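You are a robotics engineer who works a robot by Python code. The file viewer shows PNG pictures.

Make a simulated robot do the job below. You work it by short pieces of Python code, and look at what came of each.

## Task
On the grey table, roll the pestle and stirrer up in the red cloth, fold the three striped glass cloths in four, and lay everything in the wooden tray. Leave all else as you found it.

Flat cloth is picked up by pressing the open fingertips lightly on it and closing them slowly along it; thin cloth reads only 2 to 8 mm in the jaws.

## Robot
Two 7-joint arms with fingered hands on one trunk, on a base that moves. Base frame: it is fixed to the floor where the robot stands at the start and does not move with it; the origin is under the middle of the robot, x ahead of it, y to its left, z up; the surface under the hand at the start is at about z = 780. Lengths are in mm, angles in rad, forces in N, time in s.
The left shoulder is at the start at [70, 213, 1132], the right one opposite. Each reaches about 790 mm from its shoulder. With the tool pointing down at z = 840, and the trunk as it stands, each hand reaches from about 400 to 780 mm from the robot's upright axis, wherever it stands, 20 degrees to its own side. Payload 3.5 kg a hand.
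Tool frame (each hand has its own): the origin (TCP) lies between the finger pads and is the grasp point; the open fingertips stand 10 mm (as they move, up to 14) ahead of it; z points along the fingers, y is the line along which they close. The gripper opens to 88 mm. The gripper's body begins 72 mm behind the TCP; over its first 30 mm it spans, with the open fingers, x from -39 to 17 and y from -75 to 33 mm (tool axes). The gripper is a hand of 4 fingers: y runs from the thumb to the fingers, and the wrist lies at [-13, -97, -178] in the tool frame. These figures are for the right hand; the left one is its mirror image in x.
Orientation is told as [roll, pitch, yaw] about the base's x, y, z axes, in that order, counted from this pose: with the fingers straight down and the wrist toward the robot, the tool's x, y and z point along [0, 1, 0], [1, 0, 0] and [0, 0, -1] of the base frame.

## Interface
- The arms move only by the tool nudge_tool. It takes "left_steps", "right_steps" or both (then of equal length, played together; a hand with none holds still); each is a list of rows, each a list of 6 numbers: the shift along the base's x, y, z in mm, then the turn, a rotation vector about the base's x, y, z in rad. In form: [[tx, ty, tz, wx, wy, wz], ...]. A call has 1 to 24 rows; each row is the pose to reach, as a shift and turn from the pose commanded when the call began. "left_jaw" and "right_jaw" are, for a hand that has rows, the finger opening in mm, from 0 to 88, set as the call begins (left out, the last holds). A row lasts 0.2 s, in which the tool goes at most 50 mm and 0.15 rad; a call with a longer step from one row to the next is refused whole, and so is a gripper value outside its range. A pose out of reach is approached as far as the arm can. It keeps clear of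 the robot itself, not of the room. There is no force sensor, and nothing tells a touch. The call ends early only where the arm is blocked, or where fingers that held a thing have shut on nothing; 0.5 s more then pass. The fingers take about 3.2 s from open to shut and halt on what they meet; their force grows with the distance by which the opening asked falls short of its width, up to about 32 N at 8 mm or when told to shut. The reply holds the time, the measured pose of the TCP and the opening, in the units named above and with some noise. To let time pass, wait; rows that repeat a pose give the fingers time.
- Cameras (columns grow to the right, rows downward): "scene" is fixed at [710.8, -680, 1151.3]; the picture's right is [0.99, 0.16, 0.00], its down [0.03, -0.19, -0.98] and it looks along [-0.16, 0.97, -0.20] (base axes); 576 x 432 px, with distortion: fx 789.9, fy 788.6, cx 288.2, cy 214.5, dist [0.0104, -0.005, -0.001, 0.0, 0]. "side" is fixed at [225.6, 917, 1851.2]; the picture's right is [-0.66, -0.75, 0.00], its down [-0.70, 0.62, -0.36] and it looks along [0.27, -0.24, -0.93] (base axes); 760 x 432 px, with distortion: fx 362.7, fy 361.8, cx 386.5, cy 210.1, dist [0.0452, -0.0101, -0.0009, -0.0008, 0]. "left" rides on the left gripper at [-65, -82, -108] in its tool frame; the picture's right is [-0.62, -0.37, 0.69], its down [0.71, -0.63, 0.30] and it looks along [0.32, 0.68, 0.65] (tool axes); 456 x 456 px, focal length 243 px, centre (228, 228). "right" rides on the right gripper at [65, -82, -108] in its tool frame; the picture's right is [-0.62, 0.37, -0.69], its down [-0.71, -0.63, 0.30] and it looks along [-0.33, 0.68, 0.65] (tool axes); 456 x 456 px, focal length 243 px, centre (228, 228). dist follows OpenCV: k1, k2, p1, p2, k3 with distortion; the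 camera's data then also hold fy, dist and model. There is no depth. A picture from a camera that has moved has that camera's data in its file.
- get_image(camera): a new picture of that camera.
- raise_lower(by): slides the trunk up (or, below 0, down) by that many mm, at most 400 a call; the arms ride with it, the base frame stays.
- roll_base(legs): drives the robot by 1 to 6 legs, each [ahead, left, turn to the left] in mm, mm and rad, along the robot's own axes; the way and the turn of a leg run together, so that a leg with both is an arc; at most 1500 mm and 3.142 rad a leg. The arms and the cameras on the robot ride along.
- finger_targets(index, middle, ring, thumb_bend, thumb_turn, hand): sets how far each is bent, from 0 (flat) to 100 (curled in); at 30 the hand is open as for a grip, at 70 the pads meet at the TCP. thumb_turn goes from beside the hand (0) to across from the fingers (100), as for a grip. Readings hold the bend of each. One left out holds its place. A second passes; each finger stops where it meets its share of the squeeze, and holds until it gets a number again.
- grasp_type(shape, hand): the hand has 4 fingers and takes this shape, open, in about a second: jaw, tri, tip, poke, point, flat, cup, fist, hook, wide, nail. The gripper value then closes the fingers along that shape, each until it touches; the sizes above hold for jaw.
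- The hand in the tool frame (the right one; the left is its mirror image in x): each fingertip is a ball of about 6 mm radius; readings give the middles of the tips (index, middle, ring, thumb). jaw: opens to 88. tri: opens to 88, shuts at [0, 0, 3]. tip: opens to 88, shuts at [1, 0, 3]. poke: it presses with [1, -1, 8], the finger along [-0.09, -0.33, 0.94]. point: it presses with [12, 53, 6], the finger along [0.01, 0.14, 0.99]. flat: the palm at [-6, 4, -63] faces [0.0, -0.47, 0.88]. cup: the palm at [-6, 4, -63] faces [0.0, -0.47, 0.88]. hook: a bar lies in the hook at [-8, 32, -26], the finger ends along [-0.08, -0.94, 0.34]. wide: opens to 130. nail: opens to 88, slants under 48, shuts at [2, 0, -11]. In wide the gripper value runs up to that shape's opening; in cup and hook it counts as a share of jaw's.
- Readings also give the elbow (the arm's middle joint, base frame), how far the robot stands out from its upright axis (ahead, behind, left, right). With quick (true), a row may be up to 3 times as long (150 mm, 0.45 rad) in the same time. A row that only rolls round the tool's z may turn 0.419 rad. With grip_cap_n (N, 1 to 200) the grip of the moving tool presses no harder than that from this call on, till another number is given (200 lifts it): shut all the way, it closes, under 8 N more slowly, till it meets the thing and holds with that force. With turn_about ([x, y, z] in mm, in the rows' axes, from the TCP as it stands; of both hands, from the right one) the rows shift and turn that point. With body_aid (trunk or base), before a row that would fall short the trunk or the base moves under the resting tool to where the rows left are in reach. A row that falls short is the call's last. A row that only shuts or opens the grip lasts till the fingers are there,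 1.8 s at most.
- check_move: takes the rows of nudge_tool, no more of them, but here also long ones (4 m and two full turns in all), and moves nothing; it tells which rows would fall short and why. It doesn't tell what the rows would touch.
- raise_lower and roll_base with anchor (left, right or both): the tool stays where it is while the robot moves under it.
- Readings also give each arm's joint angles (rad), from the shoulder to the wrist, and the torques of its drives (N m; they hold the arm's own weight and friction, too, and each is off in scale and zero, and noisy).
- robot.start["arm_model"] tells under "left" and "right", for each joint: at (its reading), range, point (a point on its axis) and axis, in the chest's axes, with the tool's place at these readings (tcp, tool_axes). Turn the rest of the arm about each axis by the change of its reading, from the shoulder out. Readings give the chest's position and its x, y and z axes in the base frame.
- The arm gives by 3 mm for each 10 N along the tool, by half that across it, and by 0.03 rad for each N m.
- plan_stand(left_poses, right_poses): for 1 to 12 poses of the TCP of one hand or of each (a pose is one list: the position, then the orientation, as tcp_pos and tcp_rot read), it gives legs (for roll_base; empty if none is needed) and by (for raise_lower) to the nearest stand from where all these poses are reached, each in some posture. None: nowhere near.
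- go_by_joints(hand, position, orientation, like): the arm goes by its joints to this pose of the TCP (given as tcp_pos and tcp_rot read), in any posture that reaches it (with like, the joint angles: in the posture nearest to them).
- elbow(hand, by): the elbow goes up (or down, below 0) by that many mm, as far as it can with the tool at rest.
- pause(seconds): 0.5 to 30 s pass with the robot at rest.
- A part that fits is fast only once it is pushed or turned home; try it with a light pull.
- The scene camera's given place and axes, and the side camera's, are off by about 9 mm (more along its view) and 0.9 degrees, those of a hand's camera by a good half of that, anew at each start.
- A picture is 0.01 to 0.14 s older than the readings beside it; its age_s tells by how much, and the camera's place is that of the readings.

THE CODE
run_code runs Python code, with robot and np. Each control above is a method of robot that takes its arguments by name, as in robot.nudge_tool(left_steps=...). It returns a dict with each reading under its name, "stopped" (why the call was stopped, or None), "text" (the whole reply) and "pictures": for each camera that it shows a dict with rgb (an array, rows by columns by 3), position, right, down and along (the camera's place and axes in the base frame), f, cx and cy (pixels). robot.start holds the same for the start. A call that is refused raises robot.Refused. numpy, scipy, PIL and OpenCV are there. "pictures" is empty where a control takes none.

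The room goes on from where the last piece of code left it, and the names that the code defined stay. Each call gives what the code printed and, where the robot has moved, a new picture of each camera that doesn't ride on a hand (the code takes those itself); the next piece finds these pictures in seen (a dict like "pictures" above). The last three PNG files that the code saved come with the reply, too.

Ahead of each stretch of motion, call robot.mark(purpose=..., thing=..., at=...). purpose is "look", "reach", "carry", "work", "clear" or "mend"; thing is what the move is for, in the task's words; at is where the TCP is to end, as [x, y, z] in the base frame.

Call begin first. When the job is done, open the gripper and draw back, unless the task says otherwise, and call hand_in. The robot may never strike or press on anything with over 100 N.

Request:
begin()

```text
The code runs in /workdir/runs/start0.
time_s: 0.0
left_tcp_pos: [181.3, 549.9, 990.7]
left_tcp_rot: [0.009, 0.0, 0.002]
left_opening: 87.6
left_shape: jaw
left_bend: [30.0, 30.0, 30.0, 30.0, 97.0]
left_fingertips: [[-4.9, 49.0, 1.9], [9.5, 49.5, 3.0], [22.7, 49.6, -0.4], [0.2, -49.9, 1.0]]
left_joint angles: [2.82, 0.562, -1.831, 2.009, -1.26, -0.403, -1.14]
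left_joint torques: [1.35, -11.05, -1.94, -2.62, -0.86, 0.1, 0.05]
left_elbow: [137.1, 394.0, 1357.1]
right_tcp_pos: [563.7, 108.1, 1041.9]
right_tcp_rot: [0.0, 0.0, 0.002]
right_opening: 87.6
right_shape: jaw
right_bend: [30.0, 30.0, 30.0, 30.0, 97.0]
right_fingertips: [[5.0, 48.5, 2.0], [-8.8, 49.8, 2.8], [-22.5, 49.8, -0.5], [0.1, -50.1, 1.1]]
right_joint angles: [2.211, -0.312, 1.101, 1.049, 1.154, -0.22, -0.161]
right_joint torques: [12.62, 7.06, 2.71, -3.27, -0.14, 0.76, -0.08]
right_elbow: [297.1, -97.9, 1284.0]
trunk travel left (down, up): [-695.0, 145.0]
robot x, y, heading: [1.7, -0.1, -0.003]
stands out: [630.0, 260.0, 610.0, 280.0]
chest position: [2.6, 2.6, 1131.9]
chest axes: [[1.0, 0.0, -0.0022], [0.0, 1.0, -0.0024], [0.0022, 0.0024, 1.0]]
at 0 s; pictures: scene, side
```

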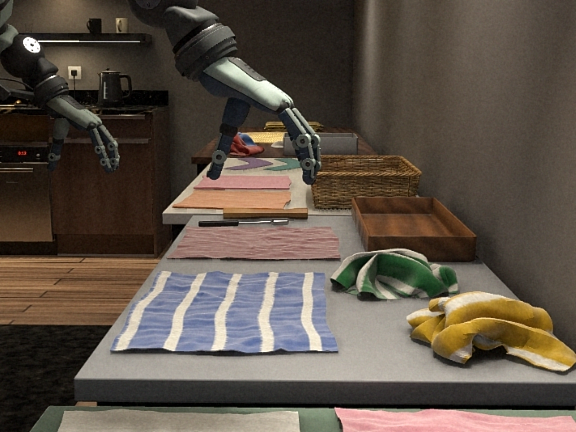

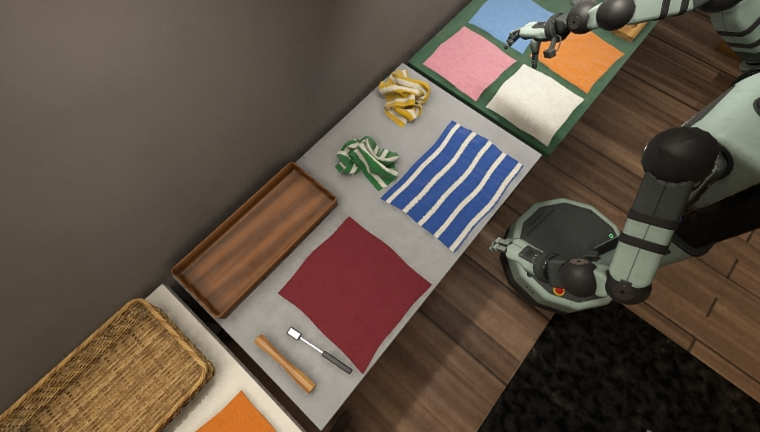

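```python
import cv2, json
from PIL import Image
print(robot.start.keys())
print({k:(v if k!='rgb' else v.shape) for k,v in robot.start['pictures']['side'].items()})
print({k:(v if k!='rgb' else v.shape) for k,v in robot.start['pictures']['scene'].items()})
print(robot.start['arm_model'])
print([m for m in dir(robot) if not m.startswith('_')])
r=robot.get_image(camera='side'); print(r.keys(), r['text'])
def save(p,name,scale=2,crop=None):
    im=p['rgb'] if isinstance(p,dict) else p
    if crop: im=im[crop[1]:crop[3],crop[0]:crop[2]]
    im=cv2.resize(im,None,fx=scale,fy=scale,interpolation=cv2.INTER_CUBIC)
    Image.fromarray(im).save(name)
save(r['pictures']['side'],'side.png',3,(150,40,570,432))
L=robot.get_image(camera='left')['pictures']['left']; R=robot.get_image(camera='right')['pictures']['right']
save(L,'l.png');save(R,'r.png')
```

```text
dict_keys(['stopped', 'text', 'time_s', 'left_tcp_pos', 'left_tcp_rot', 'left_opening', 'left_shape', 'left_bend', 'left_fingertips', 'left_joint angles', 'left_joint torques', 'left_elbow', 'right_tcp_pos', 'right_tcp_rot', 'right_opening', 'right_shape', 'right_bend', 'right_fingertips', 'right_joint angles', 'right_joint torques', 'right_elbow', 'trunk travel left (down, up)', 'robot x, y, heading', 'stands out', 'chest position', 'chest axes', 'pictures', 'arm_model'])
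{'position': array([ 225.6,  917. , 1851.2]), 'right': array([-0.6627, -0.7488,  0.    ]), 'down': array([-0.6985,  0.6182, -0.3605]), 'along': array([ 0.27  , -0.2389, -0.9328]), 'f': 362.7, 'cx': 386.5, 'cy': 210.1, 'fy': 361.8, 'dist': array([ 0.0452, -0.0101, -0.0009, -0.0008,  0.    ]), 'model': 'radial', 'age_s': 0.094, 'rgb': (432, 760, 3)}
{'position': array([ 710.8, -680. , 1151.3]), 'right': array([0.9873, 0.1588, 0.    ]), 'down': array([ 0.0311, -0.1932, -0.9807]), 'along': array([-0.1557,  0.9682, -0.1957]), 'f': 789.9, 'cx': 288.2, 'cy': 214.5, 'fy': 788.6, 'dist': array([ 0.0104, -0.005 , -0.001 ,  0.    ,  0.    ]), 'model': 'radial', 'age_s': 0.093, 'rgb': (432, 576, 3)}
{'left': {'at': [2.82098, 0.56182, -1.83137, 2.0094, -1.261, -0.40282, -1.1397], 'range': [[-1.15192, 2.96706], [-0.40143, 2.56563], [-2.56563, 2.56563], [0.03491, 2.51327], [-1.46608, 1.46608], [-2.00713, 2.00713], [-3.00197, 3.00197]], 'point': [[67.5, 142.7, 0.7], [67.5, 210.2, 0.8], [91.0, 257.2, 72.1], [134.0, 390.5, 226.6], [29.6, 528.7, 85.4], [79.2, 555.2, 40.0], [112.5, 555.9, -3.8]], 'axis': [[0.0, -1.0, -0.0024], [-0.9497, -0.0008, 0.3131], [-0.265, -0.5308, -0.805], [-0.8747, -0.2191, 0.4324], [0.0676, 0.8282, 0.5563], [0.7238, -0.4244, 0.544], [-0.6052, -0.0119, 0.796]], 'slides': [False, False, False, False, False, False, False], 'tcp': [176.9, 545.2, -137.5], 'tool_axes': [[-0.0014, 0.9999, 0.0139], [1.0, 0.0013, 0.0043], [0.0043, 0.0139, -0.9999]]}, 'right': {'at': [2.21063, -0.31241, 1.10148, 1.04842, 1.15314, -0.21956, -0.16109], 'range': [[-1.15192, 2.96706], [-0.40143, 2.56563], [-2.56563, 2.56563], [0.03491, 2.51327], [-1.46608, 1.46608], [-2.00713, 2.00713], [-3.00197, 3.00197]], 'point': [[67.5, -148.1, 0.0], [67.5, -215.6, -0.2], [135.0, -188.5, 50.3], [293.9, -100.7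, 153.0], [406.3, 91.8, 137.2], [461.5, 89.5, 90.5], [494.8, 89.7, 46.7]], 'axis': [[0.0, -1.0, -0.0024], [0.5988, 0.0019, -0.8009], [0.7621, 0.306, 0.5705], [-0.6454, 0.4288, 0.6321], [-0.635, 0.1588, -0.756], [-0.1263, -0.9868, -0.1012], [0.6055, 0.0041, -0.7958]], 'slides': [False, False, False, False, False, False, False], 'tcp': [559.2, 103.0, -86.9], 'tool_axes': [[-0.0014, 1.0, 0.0041], [1.0, 0.0013, 0.0047], [0.0047, 0.0041, -1.0]]}}
['Refused', 'start']
dict_keys(['stopped', 'text', 'taken', 'pictures']) taken
at 0 s; pictures: side.png, l.png, r.png
```

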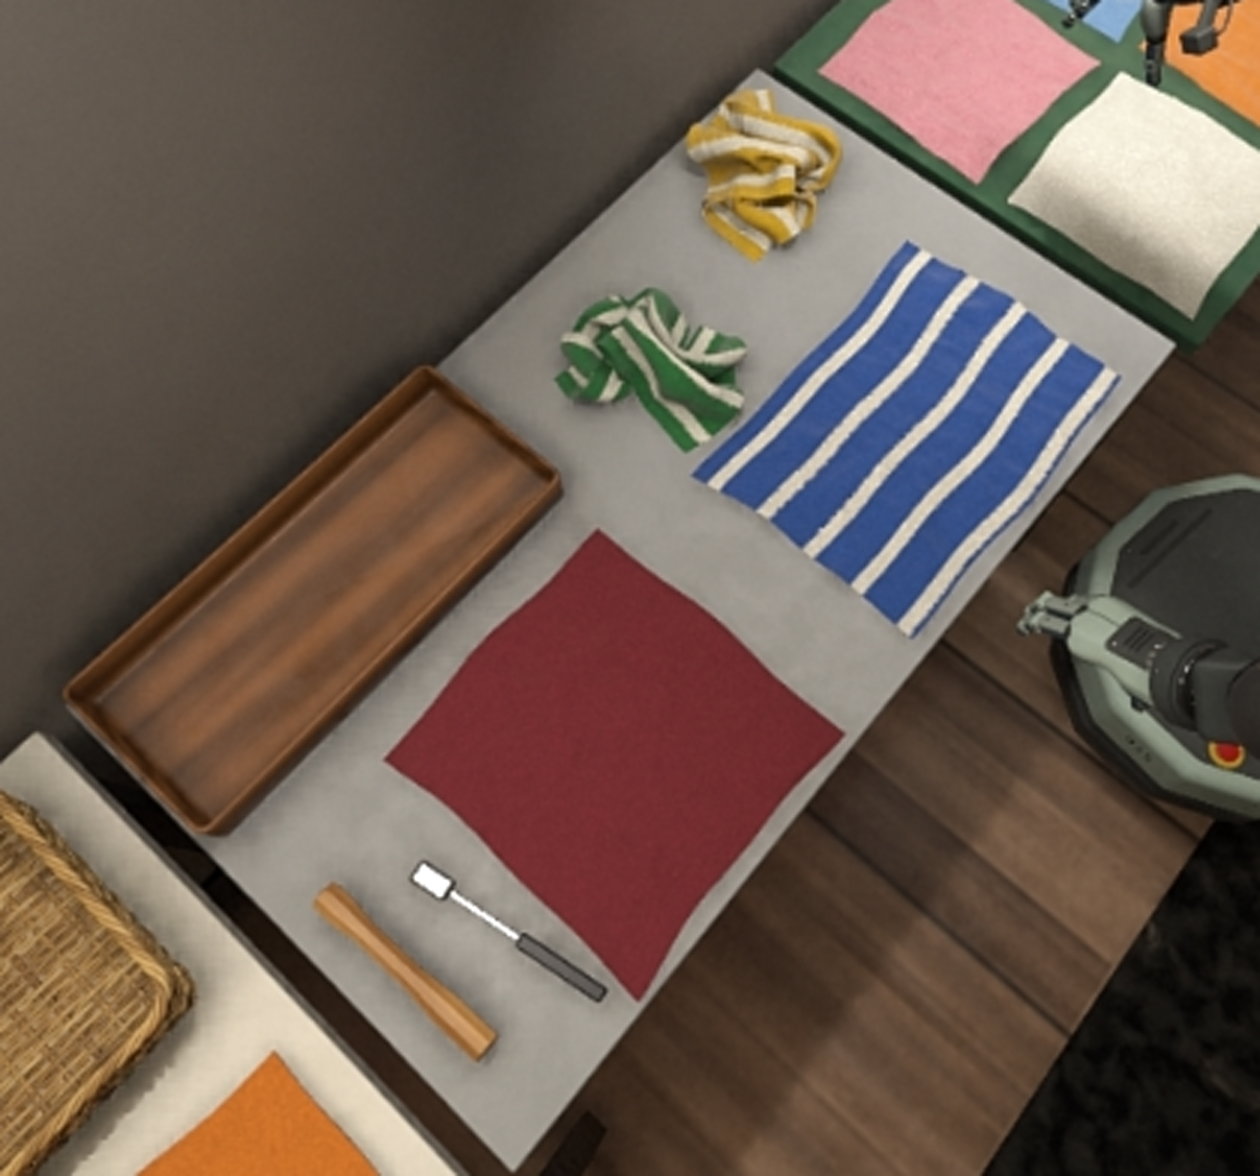

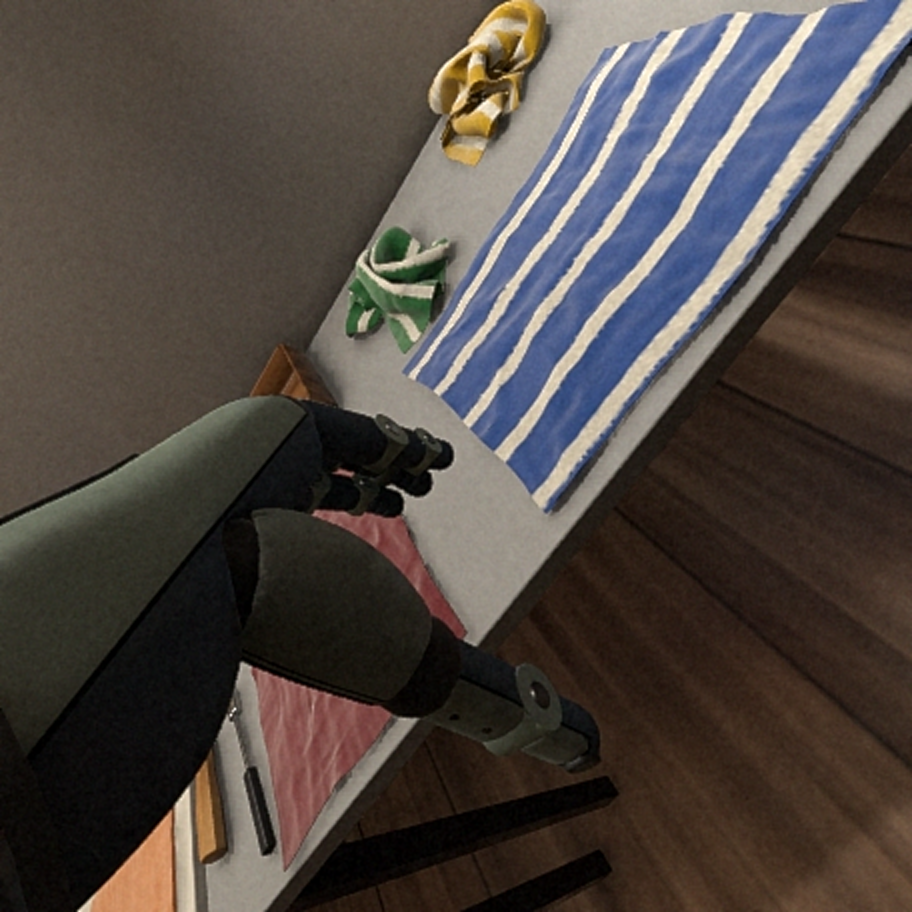

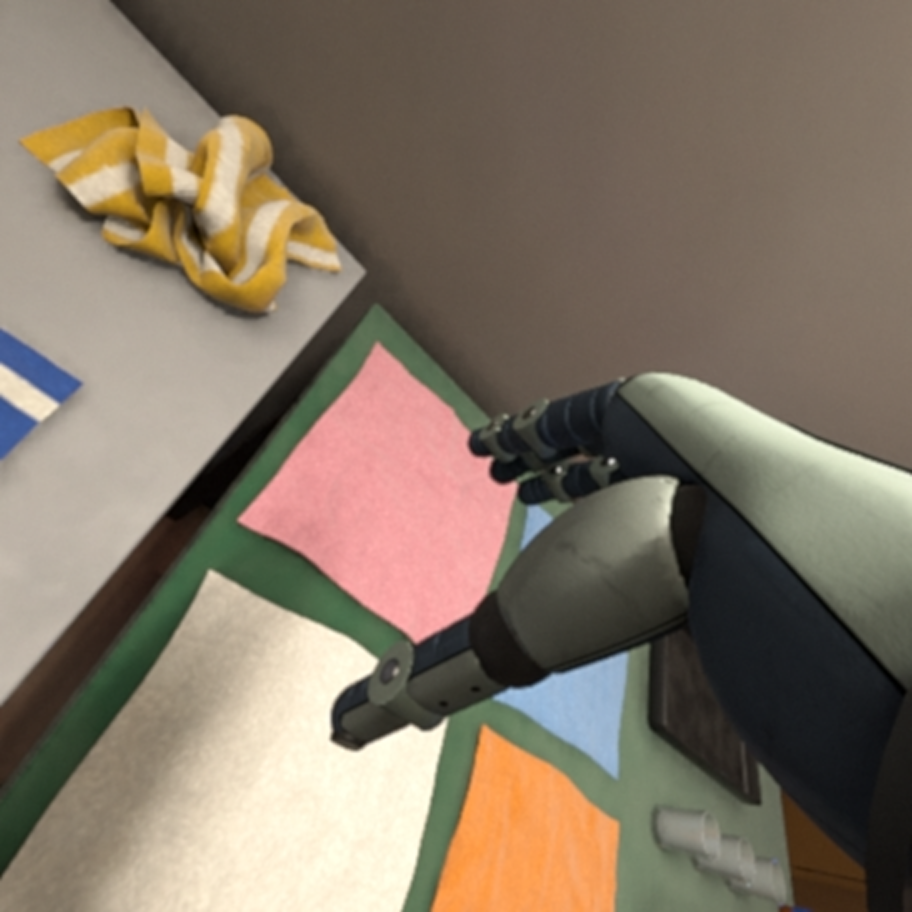

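```python
def K(p): return np.array([[p['f'],0,p['cx']],[0,p.get('fy',p['f']),p['cy']],[0,0,1.]])
def D(p): return np.array(p.get('dist',np.zeros(5)),float)
def Rm(p):
    M=np.array([p['right'],p['down'],p['along']],float)
    u,s,vt=np.linalg.svd(M); return u@vt
def ray(p,uv):
    n=cv2.undistortPoints(np.array([[uv]],float),K(p),D(p))[0,0]
    d=Rm(p).T@np.array([n[0],n[1],1.]); return np.array(p['position'],float),d/np.linalg.norm(d)
def onz(p,uv,z):
    o,d=ray(p,uv); return o+d*(z-o[2])/d[2]
def proj(p,X):
    X=np.atleast_2d(np.array(X,float)); c=(X-p['position'])@Rm(p).T
    uv,_=cv2.projectPoints(c,np.zeros(3),np.zeros(3),K(p),D(p)); return uv[:,0,:]
def tri(obs):
    A=np.zeros((3,3));b=np.zeros(3);rs=[ray(p,uv) for p,uv in obs]
    for o,d in rs:
        M=np.eye(3)-np.outer(d,d);A+=M;b+=M@o
    X=np.linalg.solve(A,b)
    return X,[round(float(np.linalg.norm((np.eye(3)-np.outer(d,d))@(X-o))),1) for o,d in rs]
def shot(cam,n=3):
    ps=[robot.get_image(camera=cam)['pictures'][cam] for i in range(n)]
    p=dict(ps[-1]); p['rgb']=np.mean([q['rgb'].astype(float) for q in ps],0).round().astype(np.uint8)
    for k in ('position','right','down','along'): p[k]=np.mean([q[k] for q in ps],0)
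    return p
def ortho(p,x0,x1,y0,y1,z,s=2.0,grid=50,name=None):
    # top view: up = +x, left = +y
    xs=np.arange(x1,x0,-1/s); ys=np.arange(y1,y0,-1/s)
    XX,YY=np.meshgrid(xs,ys,indexing='ij')
    c=(np.stack([XX,YY,np.full_like(XX,z)],-1)-p['position'])@Rm(p).T
    zz=np.maximum(c[...,2],1e-3); a=c[...,0]/zz;b=c[...,1]/zz
    k1,k2,p1,p2,k3=D(p); r2=np.minimum(a*a+b*b,4); f=1+k1*r2+k2*r2*r2
    ad=a*f+2*p1*a*b+p2*(r2+2*a*a); bd=b*f+p1*(r2+2*b*b)+2*p2*a*b
    k=K(p); u=(ad*k[0,0]+k[0,2]).astype(np.float32); v=(bd*k[1,1]+k[1,2]).astype(np.float32)
    im=cv2.remap(p['rgb'],u,v,cv2.INTER_CUBIC).copy()
    if grid:
        ov=im.copy()
        for x in range(int(np.ceil(x0/grid)*grid),int(x1)+1,grid):
            r=int(round((x1-x)*s)); cv2.line(ov,(0,r),(im.shape[1],r),(0,255,255),1)
        for y in range(int(np.ceil(y0/grid)*grid),int(y1)+1,grid):
            cc=int(round((y1-y)*s)); cv2.line(ov,(cc,0),(cc,im.shape[0]),(0,255,255),1)
        im=cv2.addWeighted(im,0.75,ov,0.25,0)
        for x in range(int(np.ceil(x0/grid)*grid),int(x1)+1,grid):
            cv2.putText(im,str(x),(2,int((x1-x)*s)-2),0,0.4,(255,255,0),1)
        for y in range(int(np.ceil(y0/grid)*grid),int(y1)+1,grid):
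            cv2.putText(im,str(y),(int((y1-y)*s)+2,12),0,0.4,(255,255,0),1)
    if name: Image.fromarray(im).save(name)
    return im
S0=shot('side',5);C0=shot('scene',5);L0=shot('left',5);R0=shot('right',5)
def sd(u,v): return (150+(u+.5)/3-.5,40+(v+.5)/3-.5)
def h2(u,v): return ((u+.5)/2-.5,(v+.5)/2-.5)
print('blue near-left',tri([(S0,sd(913,638)),(L0,h2(551,513)),(C0,(160,271))]))
print('blue far-left',tri([(S0,sd(692,476)),(L0,h2(402,373)),(C0,(325,272))]))
print('blue far-right',tri([(S0,sd(908,240)),(L0,h2(604,48)),(C0,(339,351)),(R0,h2(82,385))]))
print('blue near-right',tri([(S0,sd(1120,377)),(C0,(111,350))]))
print('table far-right',tri([(S0,sd(757,68)),(R0,h2(366,270))]))
print('table near-right',tri([(S0,sd(1175,345)),(C0,(75,380))]))
print('red near-right',tri([(S0,sd(845,735)),(L0,h2(466,637)),(C0,(165,258))]))
print('red near-left',tri([(S0,sd(639,1002)),(L0,h2(285,868)),(C0,(186,227))]))
save(C0,'scene.png',3,(60,150,576,432))
ortho(S0,250,950,50,1350,780,s=1.2,name='o.png');
```

```text
blue near-left (array([292.1196145 , 586.70051429, 794.53077201]), [4.5, 7.6, 10.1])
blue far-left (array([570.18426525, 636.93263137, 794.92922395]), [4.3, 9.1, 11.2])
blue far-right (array([632.04520016, 255.86659897, 795.50276508]), [0.8, 8.6, 9.1, 4.0])
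blue near-right (array([349.67361533, 206.14431591, 792.58870889]), [4.8, 4.8])
table far-right (array([937.17938256, 210.73099236, 791.66853324]), [4.8, 4.8])
table near-right (array([337.18912471, 126.11447051, 785.54469086]), [4.5, 4.5])
red near-right (array([266.13093819, 703.67436742, 790.56495054]), [6.5, 11.3, 14.4])
red near-left (array([ 219.79866088, 1001.24220039,  788.83354707]), [5.5, 14.4, 17.3])
at 0 s; pictures: scene.png, o.png
```

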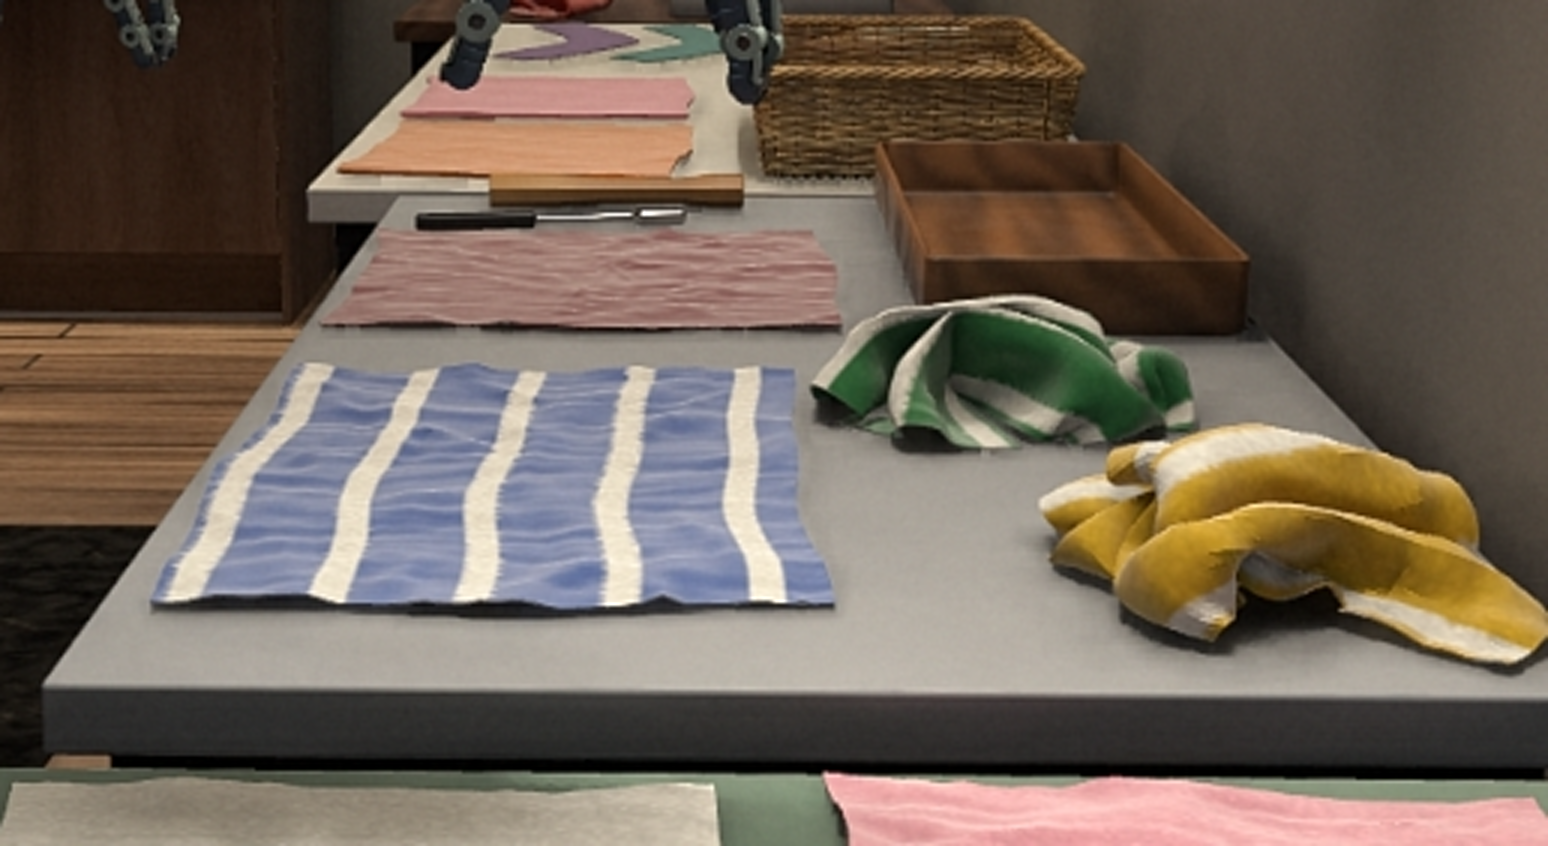

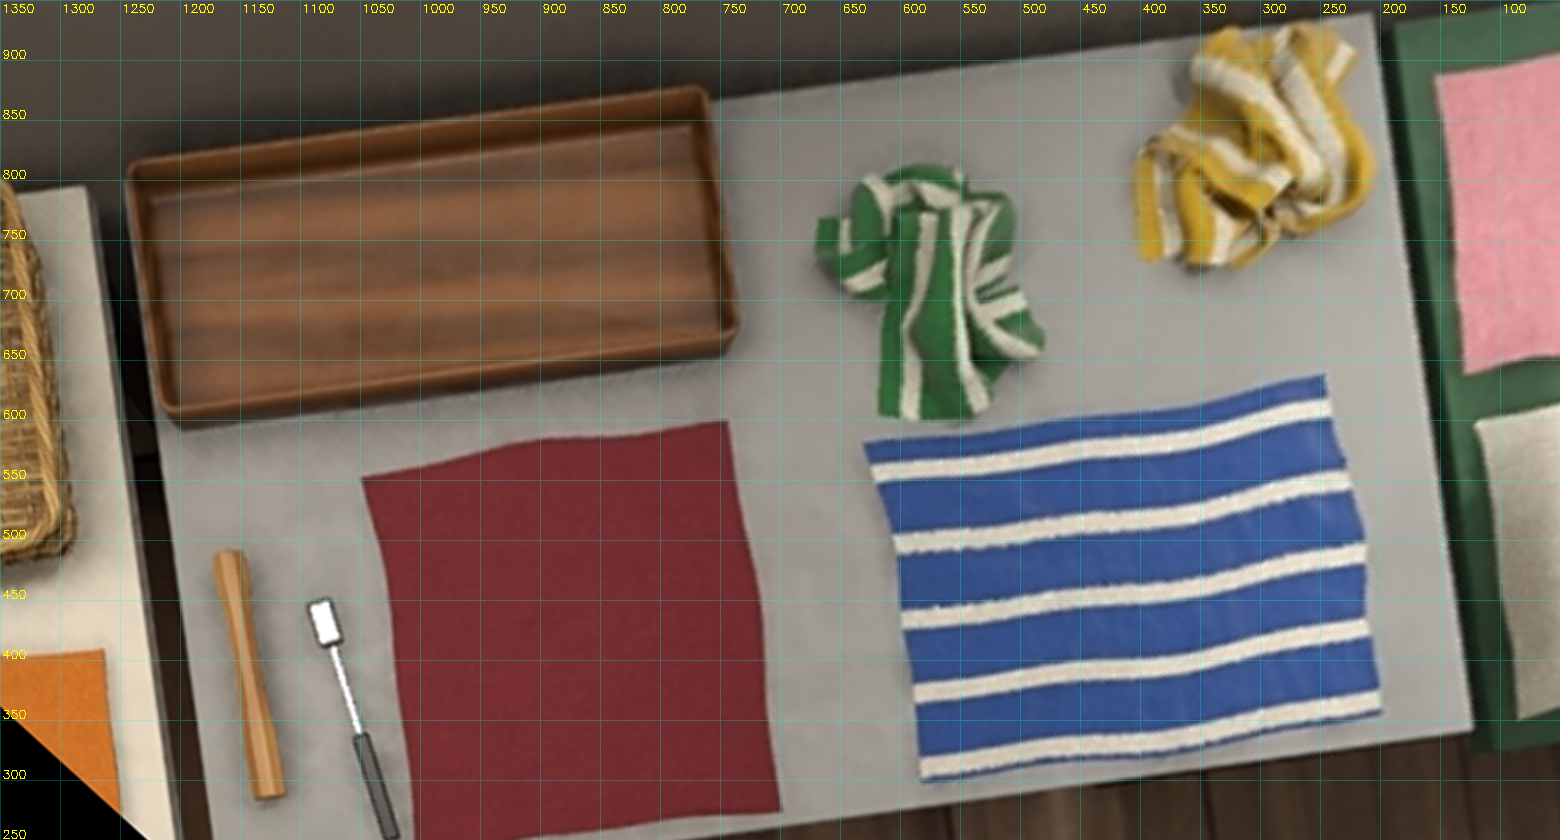

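```python
st=robot.start
from scipy.spatial.transform import Rotation as Rot
R_DOWN=np.array([[0,1,0],[1,0,0],[0,0,-1.]]).T
def Rtool(rpy): return Rot.from_euler('xyz',rpy).as_matrix()@R_DOWN
def rpy_of(R): return Rot.from_matrix(R@R_DOWN.T).as_euler('xyz')
def tips(s,h):
    return np.array(s[h+'_tcp_pos'])+np.array(s[h+'_fingertips'])@Rtool(s[h+'_tcp_rot']).T
def zoom(p,c,half=20,sc=12,marks=None):
    u0,v0=int(round(c[0]))-half,int(round(c[1]))-half
    im=cv2.copyMakeBorder(p['rgb'],100,100,100,100,cv2.BORDER_CONSTANT)[v0+100:v0+100+2*half,u0+100:u0+100+2*half]
    im=(255*(im/255.)**0.7).astype(np.uint8)
    im=cv2.resize(im,None,fx=sc,fy=sc,interpolation=cv2.INTER_CUBIC)
    if marks is not None:
        for m in marks: cv2.circle(im,(int((m[0]-u0+.5)*sc),int((m[1]-v0+.5)*sc)),3,(255,0,0),-1)
    cv2.putText(im,f'{u0},{v0} x{sc}',(2,12),0,0.45,(0,255,0),1)
    return im
ims=[]
for p in (S0,C0):
    row=[]
    for h in ('left','right'):
        uv=proj(p,tips(st,h)); print(h,uv.round(1).tolist())
        row.append(zoom(p,uv.mean(0),60 if p is C0 else 30,6 if p is C0 else 12,uv))
    ims.append(np.hstack(row))
Image.fromarray(np.vstack(ims)).save('a.png')
row=[]
for p,h in ((L0,'left'),(R0,'right')):
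    uv=proj(p,tips(st,h)); print(h,uv.round(1).tolist())
    row.append(zoom(p,uv.mean(0),100,4,uv))
Image.fromarray(np.hstack(row)).save('b.png')
```

```text
left [[498.6, 241.6], [494.3, 245.3], [491.0, 248.4], [528.7, 272.9]]
right [[507.1, 44.8], [509.9, 42.3], [513.5, 38.8], [534.9, 63.9]]
left [[117.1, 158.2], [120.6, 157.7], [123.4, 154.6], [61.3, 156.0]]
right [[316.3, 168.4], [315.9, 171.1], [314.2, 169.7], [220.8, 166.1]]
left [[216.1, 219.2], [205.6, 232.9], [192.2, 243.6], [278.3, 353.3]]
right [[239.7, 221.2], [250.3, 233.5], [264.0, 244.8], [177.0, 356.6]]
at 0 s; pictures: a.png, b.png
```

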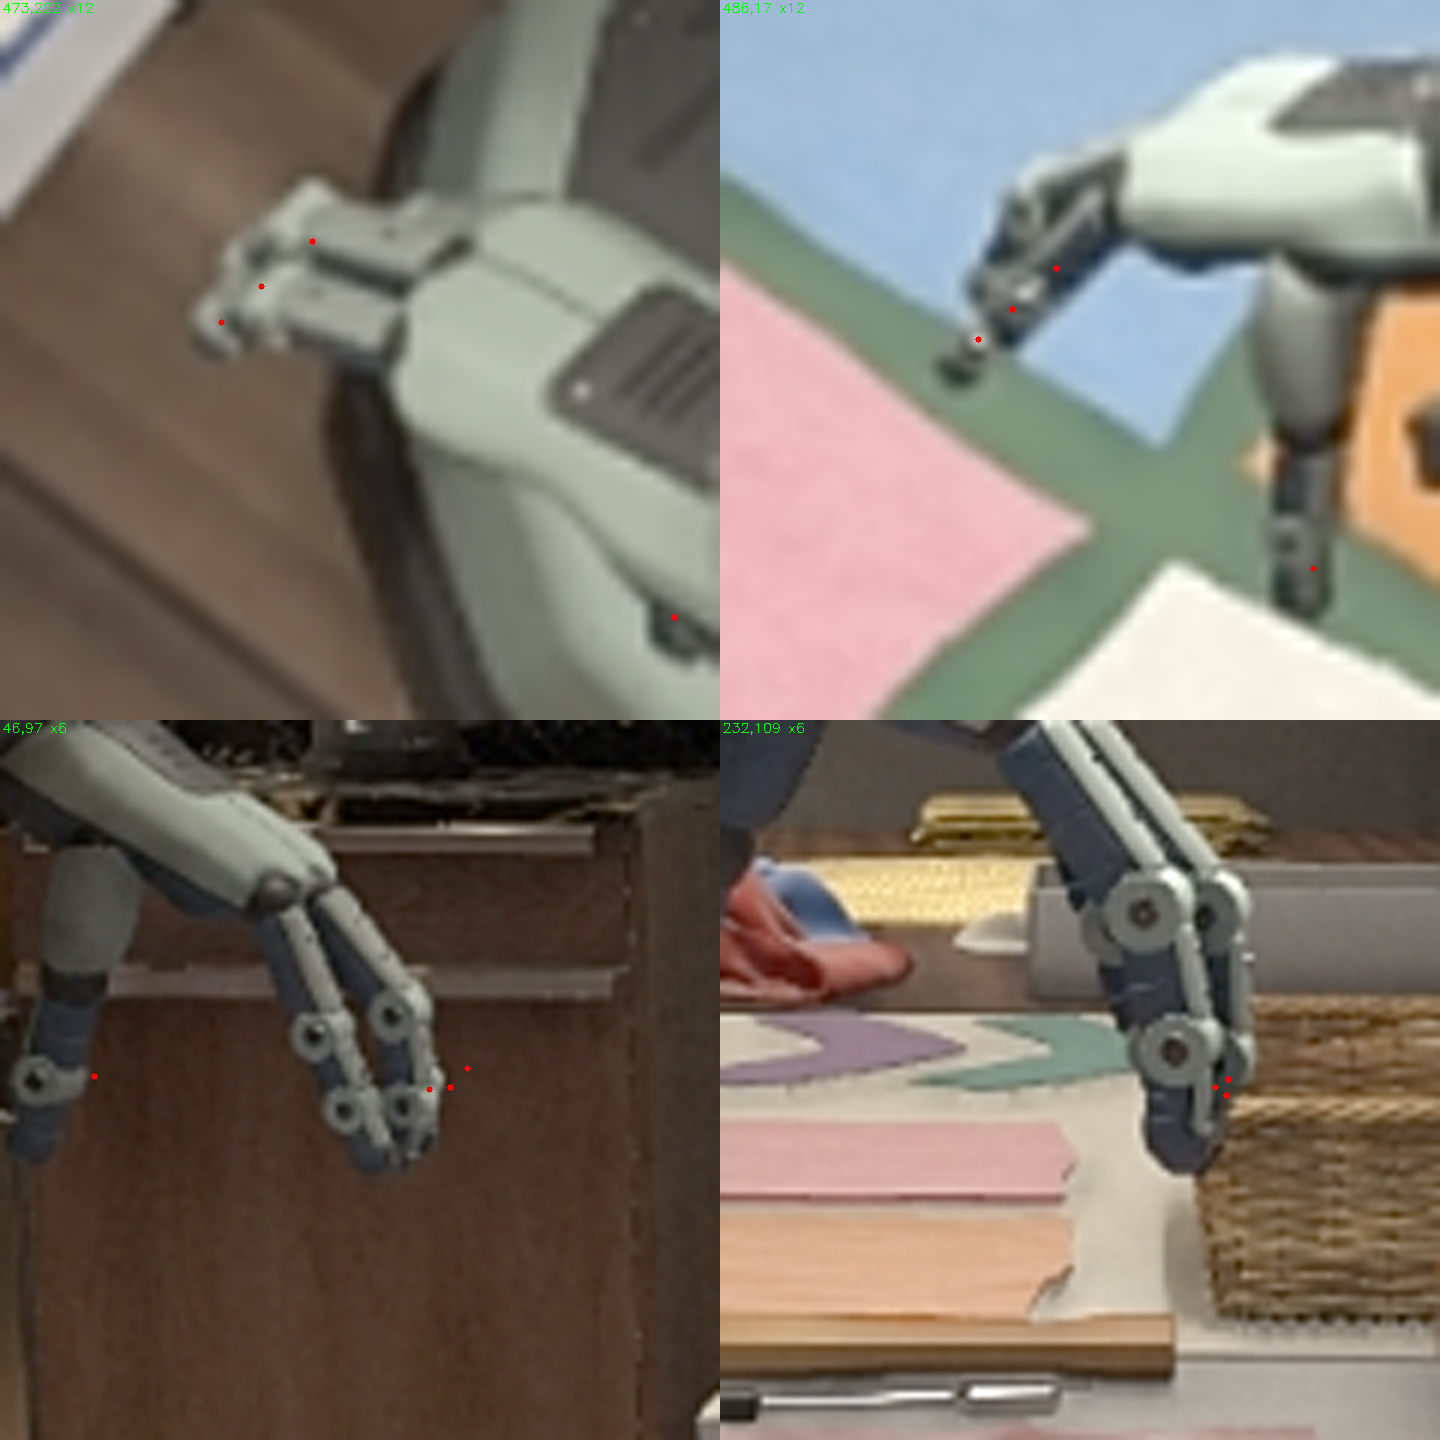

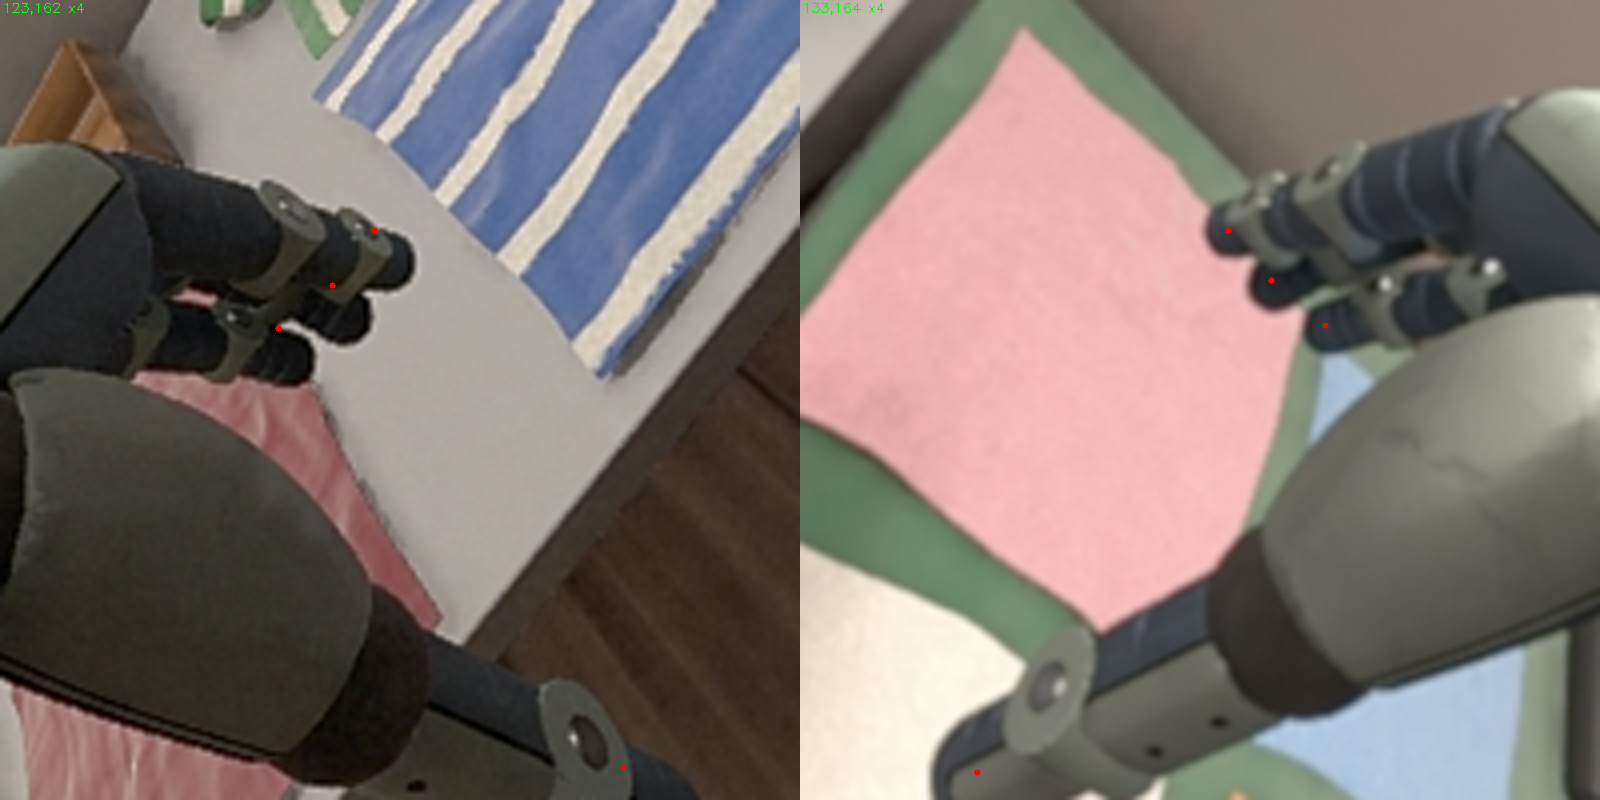

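```python
cams={'S':S0,'C':C0,'L':L0,'R':R0}
def cs(u,v): return (60+(u+.5)/3-.5,150+(v+.5)/3-.5)
OBS={
'bNL':{'S':sd(913,638),'L':h2(551,513),'C':cs(298,364)},
'bFL':{'S':sd(692,476),'L':h2(402,373),'C':cs(795,369)},
'bFR':{'S':sd(908,240),'L':h2(604,48),'C':cs(835,604),'R':h2(82,385)},
'bNR':{'S':sd(1120,377),'C':cs(151,601)},
'tFR':{'S':sd(757,68),'R':h2(366,270)},
'tNR':{'S':sd(1175,345),'C':cs(44,684)},
'tNL':{'S':sd(513,1171),'C':cs(399,196)},
'rNR':{'S':sd(845,735),'L':h2(466,637),'C':cs(319,324)},
'rNL':{'S':sd(639,1002),'L':h2(285,868),'C':cs(378,230)},
'rFR':{'S':sd(598,529),'C':cs(841,324)},
'rFL':{'S':sd(385,760),'C':cs(812,231)},
'pFL':{'S':sd(818,71),'R':h2(378,342)},
'pNL':{'S':sd(977,183),'R':h2(237,521),'C':cs(824,773)},
'wFL':{'S':sd(1008,202),'R':h2(209,570),'C':cs(715,785)},
'trFR':{'S':sd(428,366),'L':h2(281,344),'C':cs(1250,260)},
'trNR':{'S':sd(561,477),'C':cs(925,261)},
'trNL':{'S':sd(205,832),'C':cs(877,143)},
'trFL':{'S':sd(63,693),'C':cs(1124,143)},
'gFL':{'S':sd(774,67),'R':h2(376,303)},
}
tiles=[]
for k,o in OBS.items():
    for c,uv in o.items():
        z=zoom(cams[c],uv,10,10,[uv]); cv2.putText(z,k+' '+c,(2,195),0,0.5,(0,255,255),1); tiles.append(z)
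while len(tiles)%8: tiles.append(np.zeros_like(tiles[0]))
Image.fromarray(np.vstack([np.hstack(tiles[i:i+8]) for i in range(0,len(tiles),8)])).save('a.png')
```

```text
at 0 s; pictures: a.png
```

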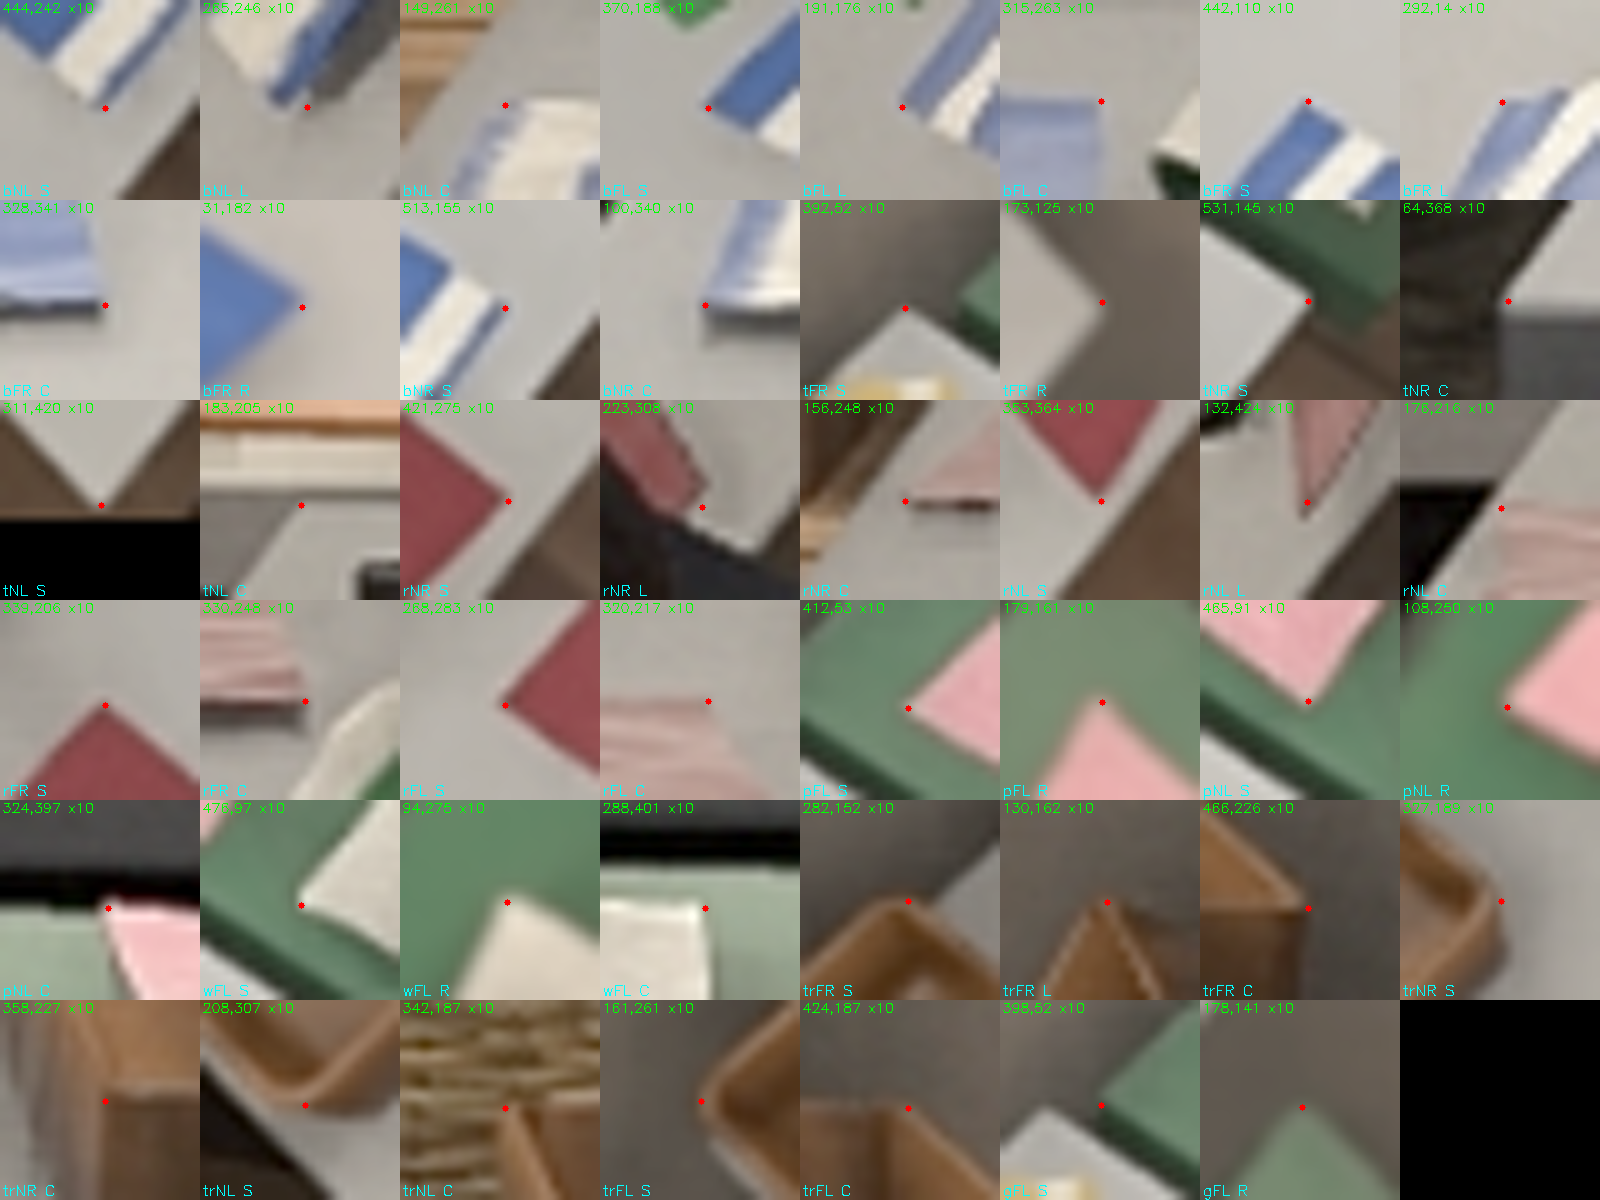

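```python
from scipy.optimize import least_squares
def add(uv,d): return (uv[0]+d[0],uv[1]+d[1])
OBS['bNL']['L']=add(OBS['bNL']['L'],(-2.7,0.2)); OBS['rNR']['L']=add(OBS['rNR']['L'],(0.5,-2)); OBS['rNL']['L']=add(OBS['rNL']['L'],(-0.3,1.6))
for k in ['trFR','trNR','trNL','trFL']: pass
def corr(p,x,hand_err=None,tcp=None):
    # x: 3 shift + 3 rot in camera axes
    q=dict(p); R=Rm(p)
    pos=np.array(p['position'],float)+R.T@x[:3]; R2=Rot.from_rotvec(x[3:]).as_matrix()@R
    if hand_err is not None:
        E=Rot.from_rotvec(hand_err[3:]).as_matrix()
        pos=tcp+E@(pos-tcp)+hand_err[:3]; R2=R2@E.T
    q['position']=pos; q['right'],q['down'],q['along']=R2
    return q
# shots: dict id -> (camname, picture, state or None)
SHOTS={'S':('side',S0,None),'C':('scene',C0,None),'L':('left',L0,0),'R':('right',R0,0)}
STATES={0:st}
TIPOBS=[('S',0,'left',2,(490.5,249.3),1),('S',0,'left',3,(529.4,274.6),1),('S',0,'right',0,(505.3,46.9),.7),('S',0,'right',3,(533.8,66.5),.7),
('C',0,'left',3,(51.2,166.5),1),('C',0,'left',0,(107.5,168.2),1),('C',0,'right',1,(309,178.6),1.5),('C',0,'right',3,(213.3,172.8),1.5),
('L',0,'left',0,(219.5,226.7),1),('L',0,'left',1,(208.3,240.7),1),('L',0,'left',2,(194.3,250.7),1),('L',0,'left',3,(284.7,370.7),2),
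('R',0,'right',0,(240,221),1),('R',0,'right',1,(251.3,234.7),1),('R',0,'right',2,(264.7,245.2),1),('R',0,'right',3,(178.2,360.7),2)]
ZC={k:(3,1.5) for k in ['bNL','bFL','bFR','bNR','rNR','rNL','rFR','rFL']}; ZC.update({k:(0,.3) for k in ['tFR','tNR','tNL']})
ZEXTRA=[]
def BA(verbose=True):
    global CAL,ZT,PTS,HERR
    names=list(OBS); cn=['side','scene','left','right']; hs=[(i,h) for i in STATES for h in ('left','right')]
    X0=[tri([(SHOTS[c][1],uv) for c,uv in OBS[k].items()])[0] for k in names]
    x0=np.concatenate([np.zeros(24+6*len(hs)),[785.],np.ravel(X0)])
    def un(x):
        cal={c:x[6*i:6*i+6] for i,c in enumerate(cn)}
        he={h:x[24+6*i:30+6*i] for i,h in enumerate(hs)}
        n=24+6*len(hs); return cal,he,x[n],dict(zip(names,x[n+1:].reshape(-1,3)))
    def f(x,det=False):
        cal,he,zt,P=un(x); r=[]
        cp={}
        for k,(c,p,si) in SHOTS.items():
            cp[k]=corr(p,cal[c]) if si is None else corr(p,cal[c],he[(si,c)],np.array(STATES[si][c+'_tcp_pos']))
        for c in cn:
            s=np.array([5,5,9,.009,.009,.009]) if c in('side','scene') else np.array([3,3,5,.006,.006,.006])
            r+=list(cal[c]/s)
        for h in hs: r+=list(he[h]/np.array([2,2,2,.004,.004,.004]))
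        for k in names:
            for c,uv in OBS[k].items():
                e=proj(cp[c],P[k])[0]-uv; r+=list(e/(1.5 if k.startswith('tr') else 0.5))
                if det and np.abs(e).max()>1: print(k,c,e.round(1))
            if k in ZC: r.append((P[k][2]-zt-ZC[k][0])/ZC[k][1])
        for c,si,h,i,uv,sg in TIPOBS:
            t=np.array(STATES[si][h+'_tcp_pos']); e_=he[(si,h)]
            X=t+Rot.from_rotvec(e_[3:]).apply(tips(STATES[si],h)[i]-t)+e_[:3]
            e=proj(cp[c],X)[0]-uv; r+=list(e/sg)
            if det and np.abs(e).max()>1.2: print('tip',c,h,i,e.round(1))
        return np.array(r)
    sc=np.ones_like(x0)
    n=24+6*len(hs); sc[:n]=np.tile([1,1,1,.002,.002,.002],n//6)
    s=least_squares(f,x0,x_scale=sc,loss='soft_l1',f_scale=2)
    CAL,HERR,ZT,PTS=un(s.x)
    if verbose:
        f(s.x,True); print('cost',s.cost,'zt',ZT,'+-',np.sqrt(np.linalg.inv(s.jac.T@s.jac)[n,n]))
        for c in cn: print(c,CAL[c].round(4))
        for h in hs: print(h,HERR[h].round(3))
        for k in names: print(k,PTS[k].round(1))
np.set_printoptions(suppress=True,linewidth=160)
BA()
a=PTS['tNL']-PTS['tNR']; b=PTS['tFR']-PTS['tNR']
print(np.arctan2(-a[0],a[1]),np.arctan2(b[1],b[0]),np.linalg.norm(a),np.linalg.norm(b))
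```

```text
tip L left 3 [-0.4 -3.6]
tip R right 3 [-0.9 -1.5]
cost 20.786031413047628 zt 801.542881402692 +- 2.0509900042942633
side [ 0.7754  2.0853 -0.1962 -0.0074 -0.0002 -0.0006]
scene [-0.2943  3.8862  7.5229 -0.0161 -0.0106 -0.0007]
left [-2.8394 -5.0977  1.6007 -0.0039 -0.0043 -0.0014]
right [-0.0525 -0.3441  1.2966 -0.001   0.0023 -0.0019]
(0, 'left') [-0.234 -2.015 -0.246 -0.001  0.002 -0.004]
(0, 'right') [0.636 1.587 1.022 0.001 0.001 0.001]
bNL [298.5 586.4 808.2]
bFL [576.5 632.7 804.6]
bFR [632.9 254.5 804.7]
bNR [355.5 210.8 806.1]
tFR [933.2 211.5 801.5]
tNR [343.3 131.6 801.5]
tNL [ 201.8 1154.2  801.5]
rNR [275.5 699.4 804.2]
rNL [229.6 995.7 804.6]
rFR [594.  743.5 805.5]
rFL [ 547.2 1040.9  804.4]
pFL [891.1 147.6 784.6]
pNL [640.3 126.1 787.7]
wFL [602.1 116.5 784.8]
trFR [838.7 768.  848.1]
trNR [645.2 742.5 847.5]
trNL [ 585.3 1187.8  848.3]
trFL [ 778.4 1217.7  848.1]
gFL [936.7 179.6 779.3]
0.1374668876079894 0.13466773126646064 1032.299907913296 595.2441597404143
at 0 s; pictures: none, as the robot has not moved
```

```python
TH=0.136; O=np.array([343.3,131.6]); EU=np.array([np.cos(TH),np.sin(TH),0]); EV=np.array([-np.sin(TH),np.cos(TH),0]); EZ=np.array([0,0,1.])
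ZT=801.5
RT=np.array([EU,EV,EZ]).T
def W(u,v=None,h=0):
    p=np.array(u,float) if v is None else np.array([u,v,h],float)
    return p@RT.T+np.array([O[0],O[1],ZT])
def T(X): return (np.array(X,float)-np.array([O[0],O[1],ZT]))@RT
def cshot(cam,n=3):
    p=shot(cam,n); q=corr(p,CAL[cam]); q['raw']=p; return q
def top(p,u0,u1,v0,v1,h=3,s=2.0,grid=50,name=None,marks=None,gam=1.0):
    q=dict(p); q['position']=T(p['position'])
    for k in('right','down','along'): q[k]=np.array(p[k])@RT
    if gam!=1: q['rgb']=(255*(p['rgb']/255.)**gam).astype(np.uint8)
    im=ortho(q,u0,u1,v0,v1,h,s,grid)
    if marks is not None:
        for m in marks: cv2.circle(im,(int((v1-m[1])*s),int((u1-m[0])*s)),3,(255,0,255),-1)
    if name: Image.fromarray(im).save(name)
    return im
for k in PTS: print(k,T(PTS[k]).round(0))
Sc=corr(S0,CAL['side']);Cc=corr(C0,CAL['scene']);Lc=corr(L0,CAL['left']);Rc=corr(R0,CAL['right'])
top(Sc,-30,630,-30,1080,3,1.4,name='o.png')
top(Sc,-20,370,580,1050,8,3,name='a.png');
```

```text
bNL [ 17. 457.   7.]
bFL [299. 465.   3.]
bFR [304.  83.   3.]
bNR [23. 77.  5.]
tFR [595.  -1.   0.]
tNR [ 0.  0. -0.]
tNL [  -2. 1032.   -0.]
rNR [ 10. 572.   3.]
rNL [  5. 872.   3.]
rFR [331. 572.   4.]
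rFL [325. 873.   3.]
pFL [545. -58. -17.]
pNL [294. -46. -14.]
wFL [254. -50. -17.]
trFR [577. 563.  47.]
trNR [382. 564.  46.]
trNL [ 383. 1014.   47.]
trFL [ 578. 1017.   47.]
gFL [594. -33. -22.]
at 0 s; pictures: o.png, a.png
```

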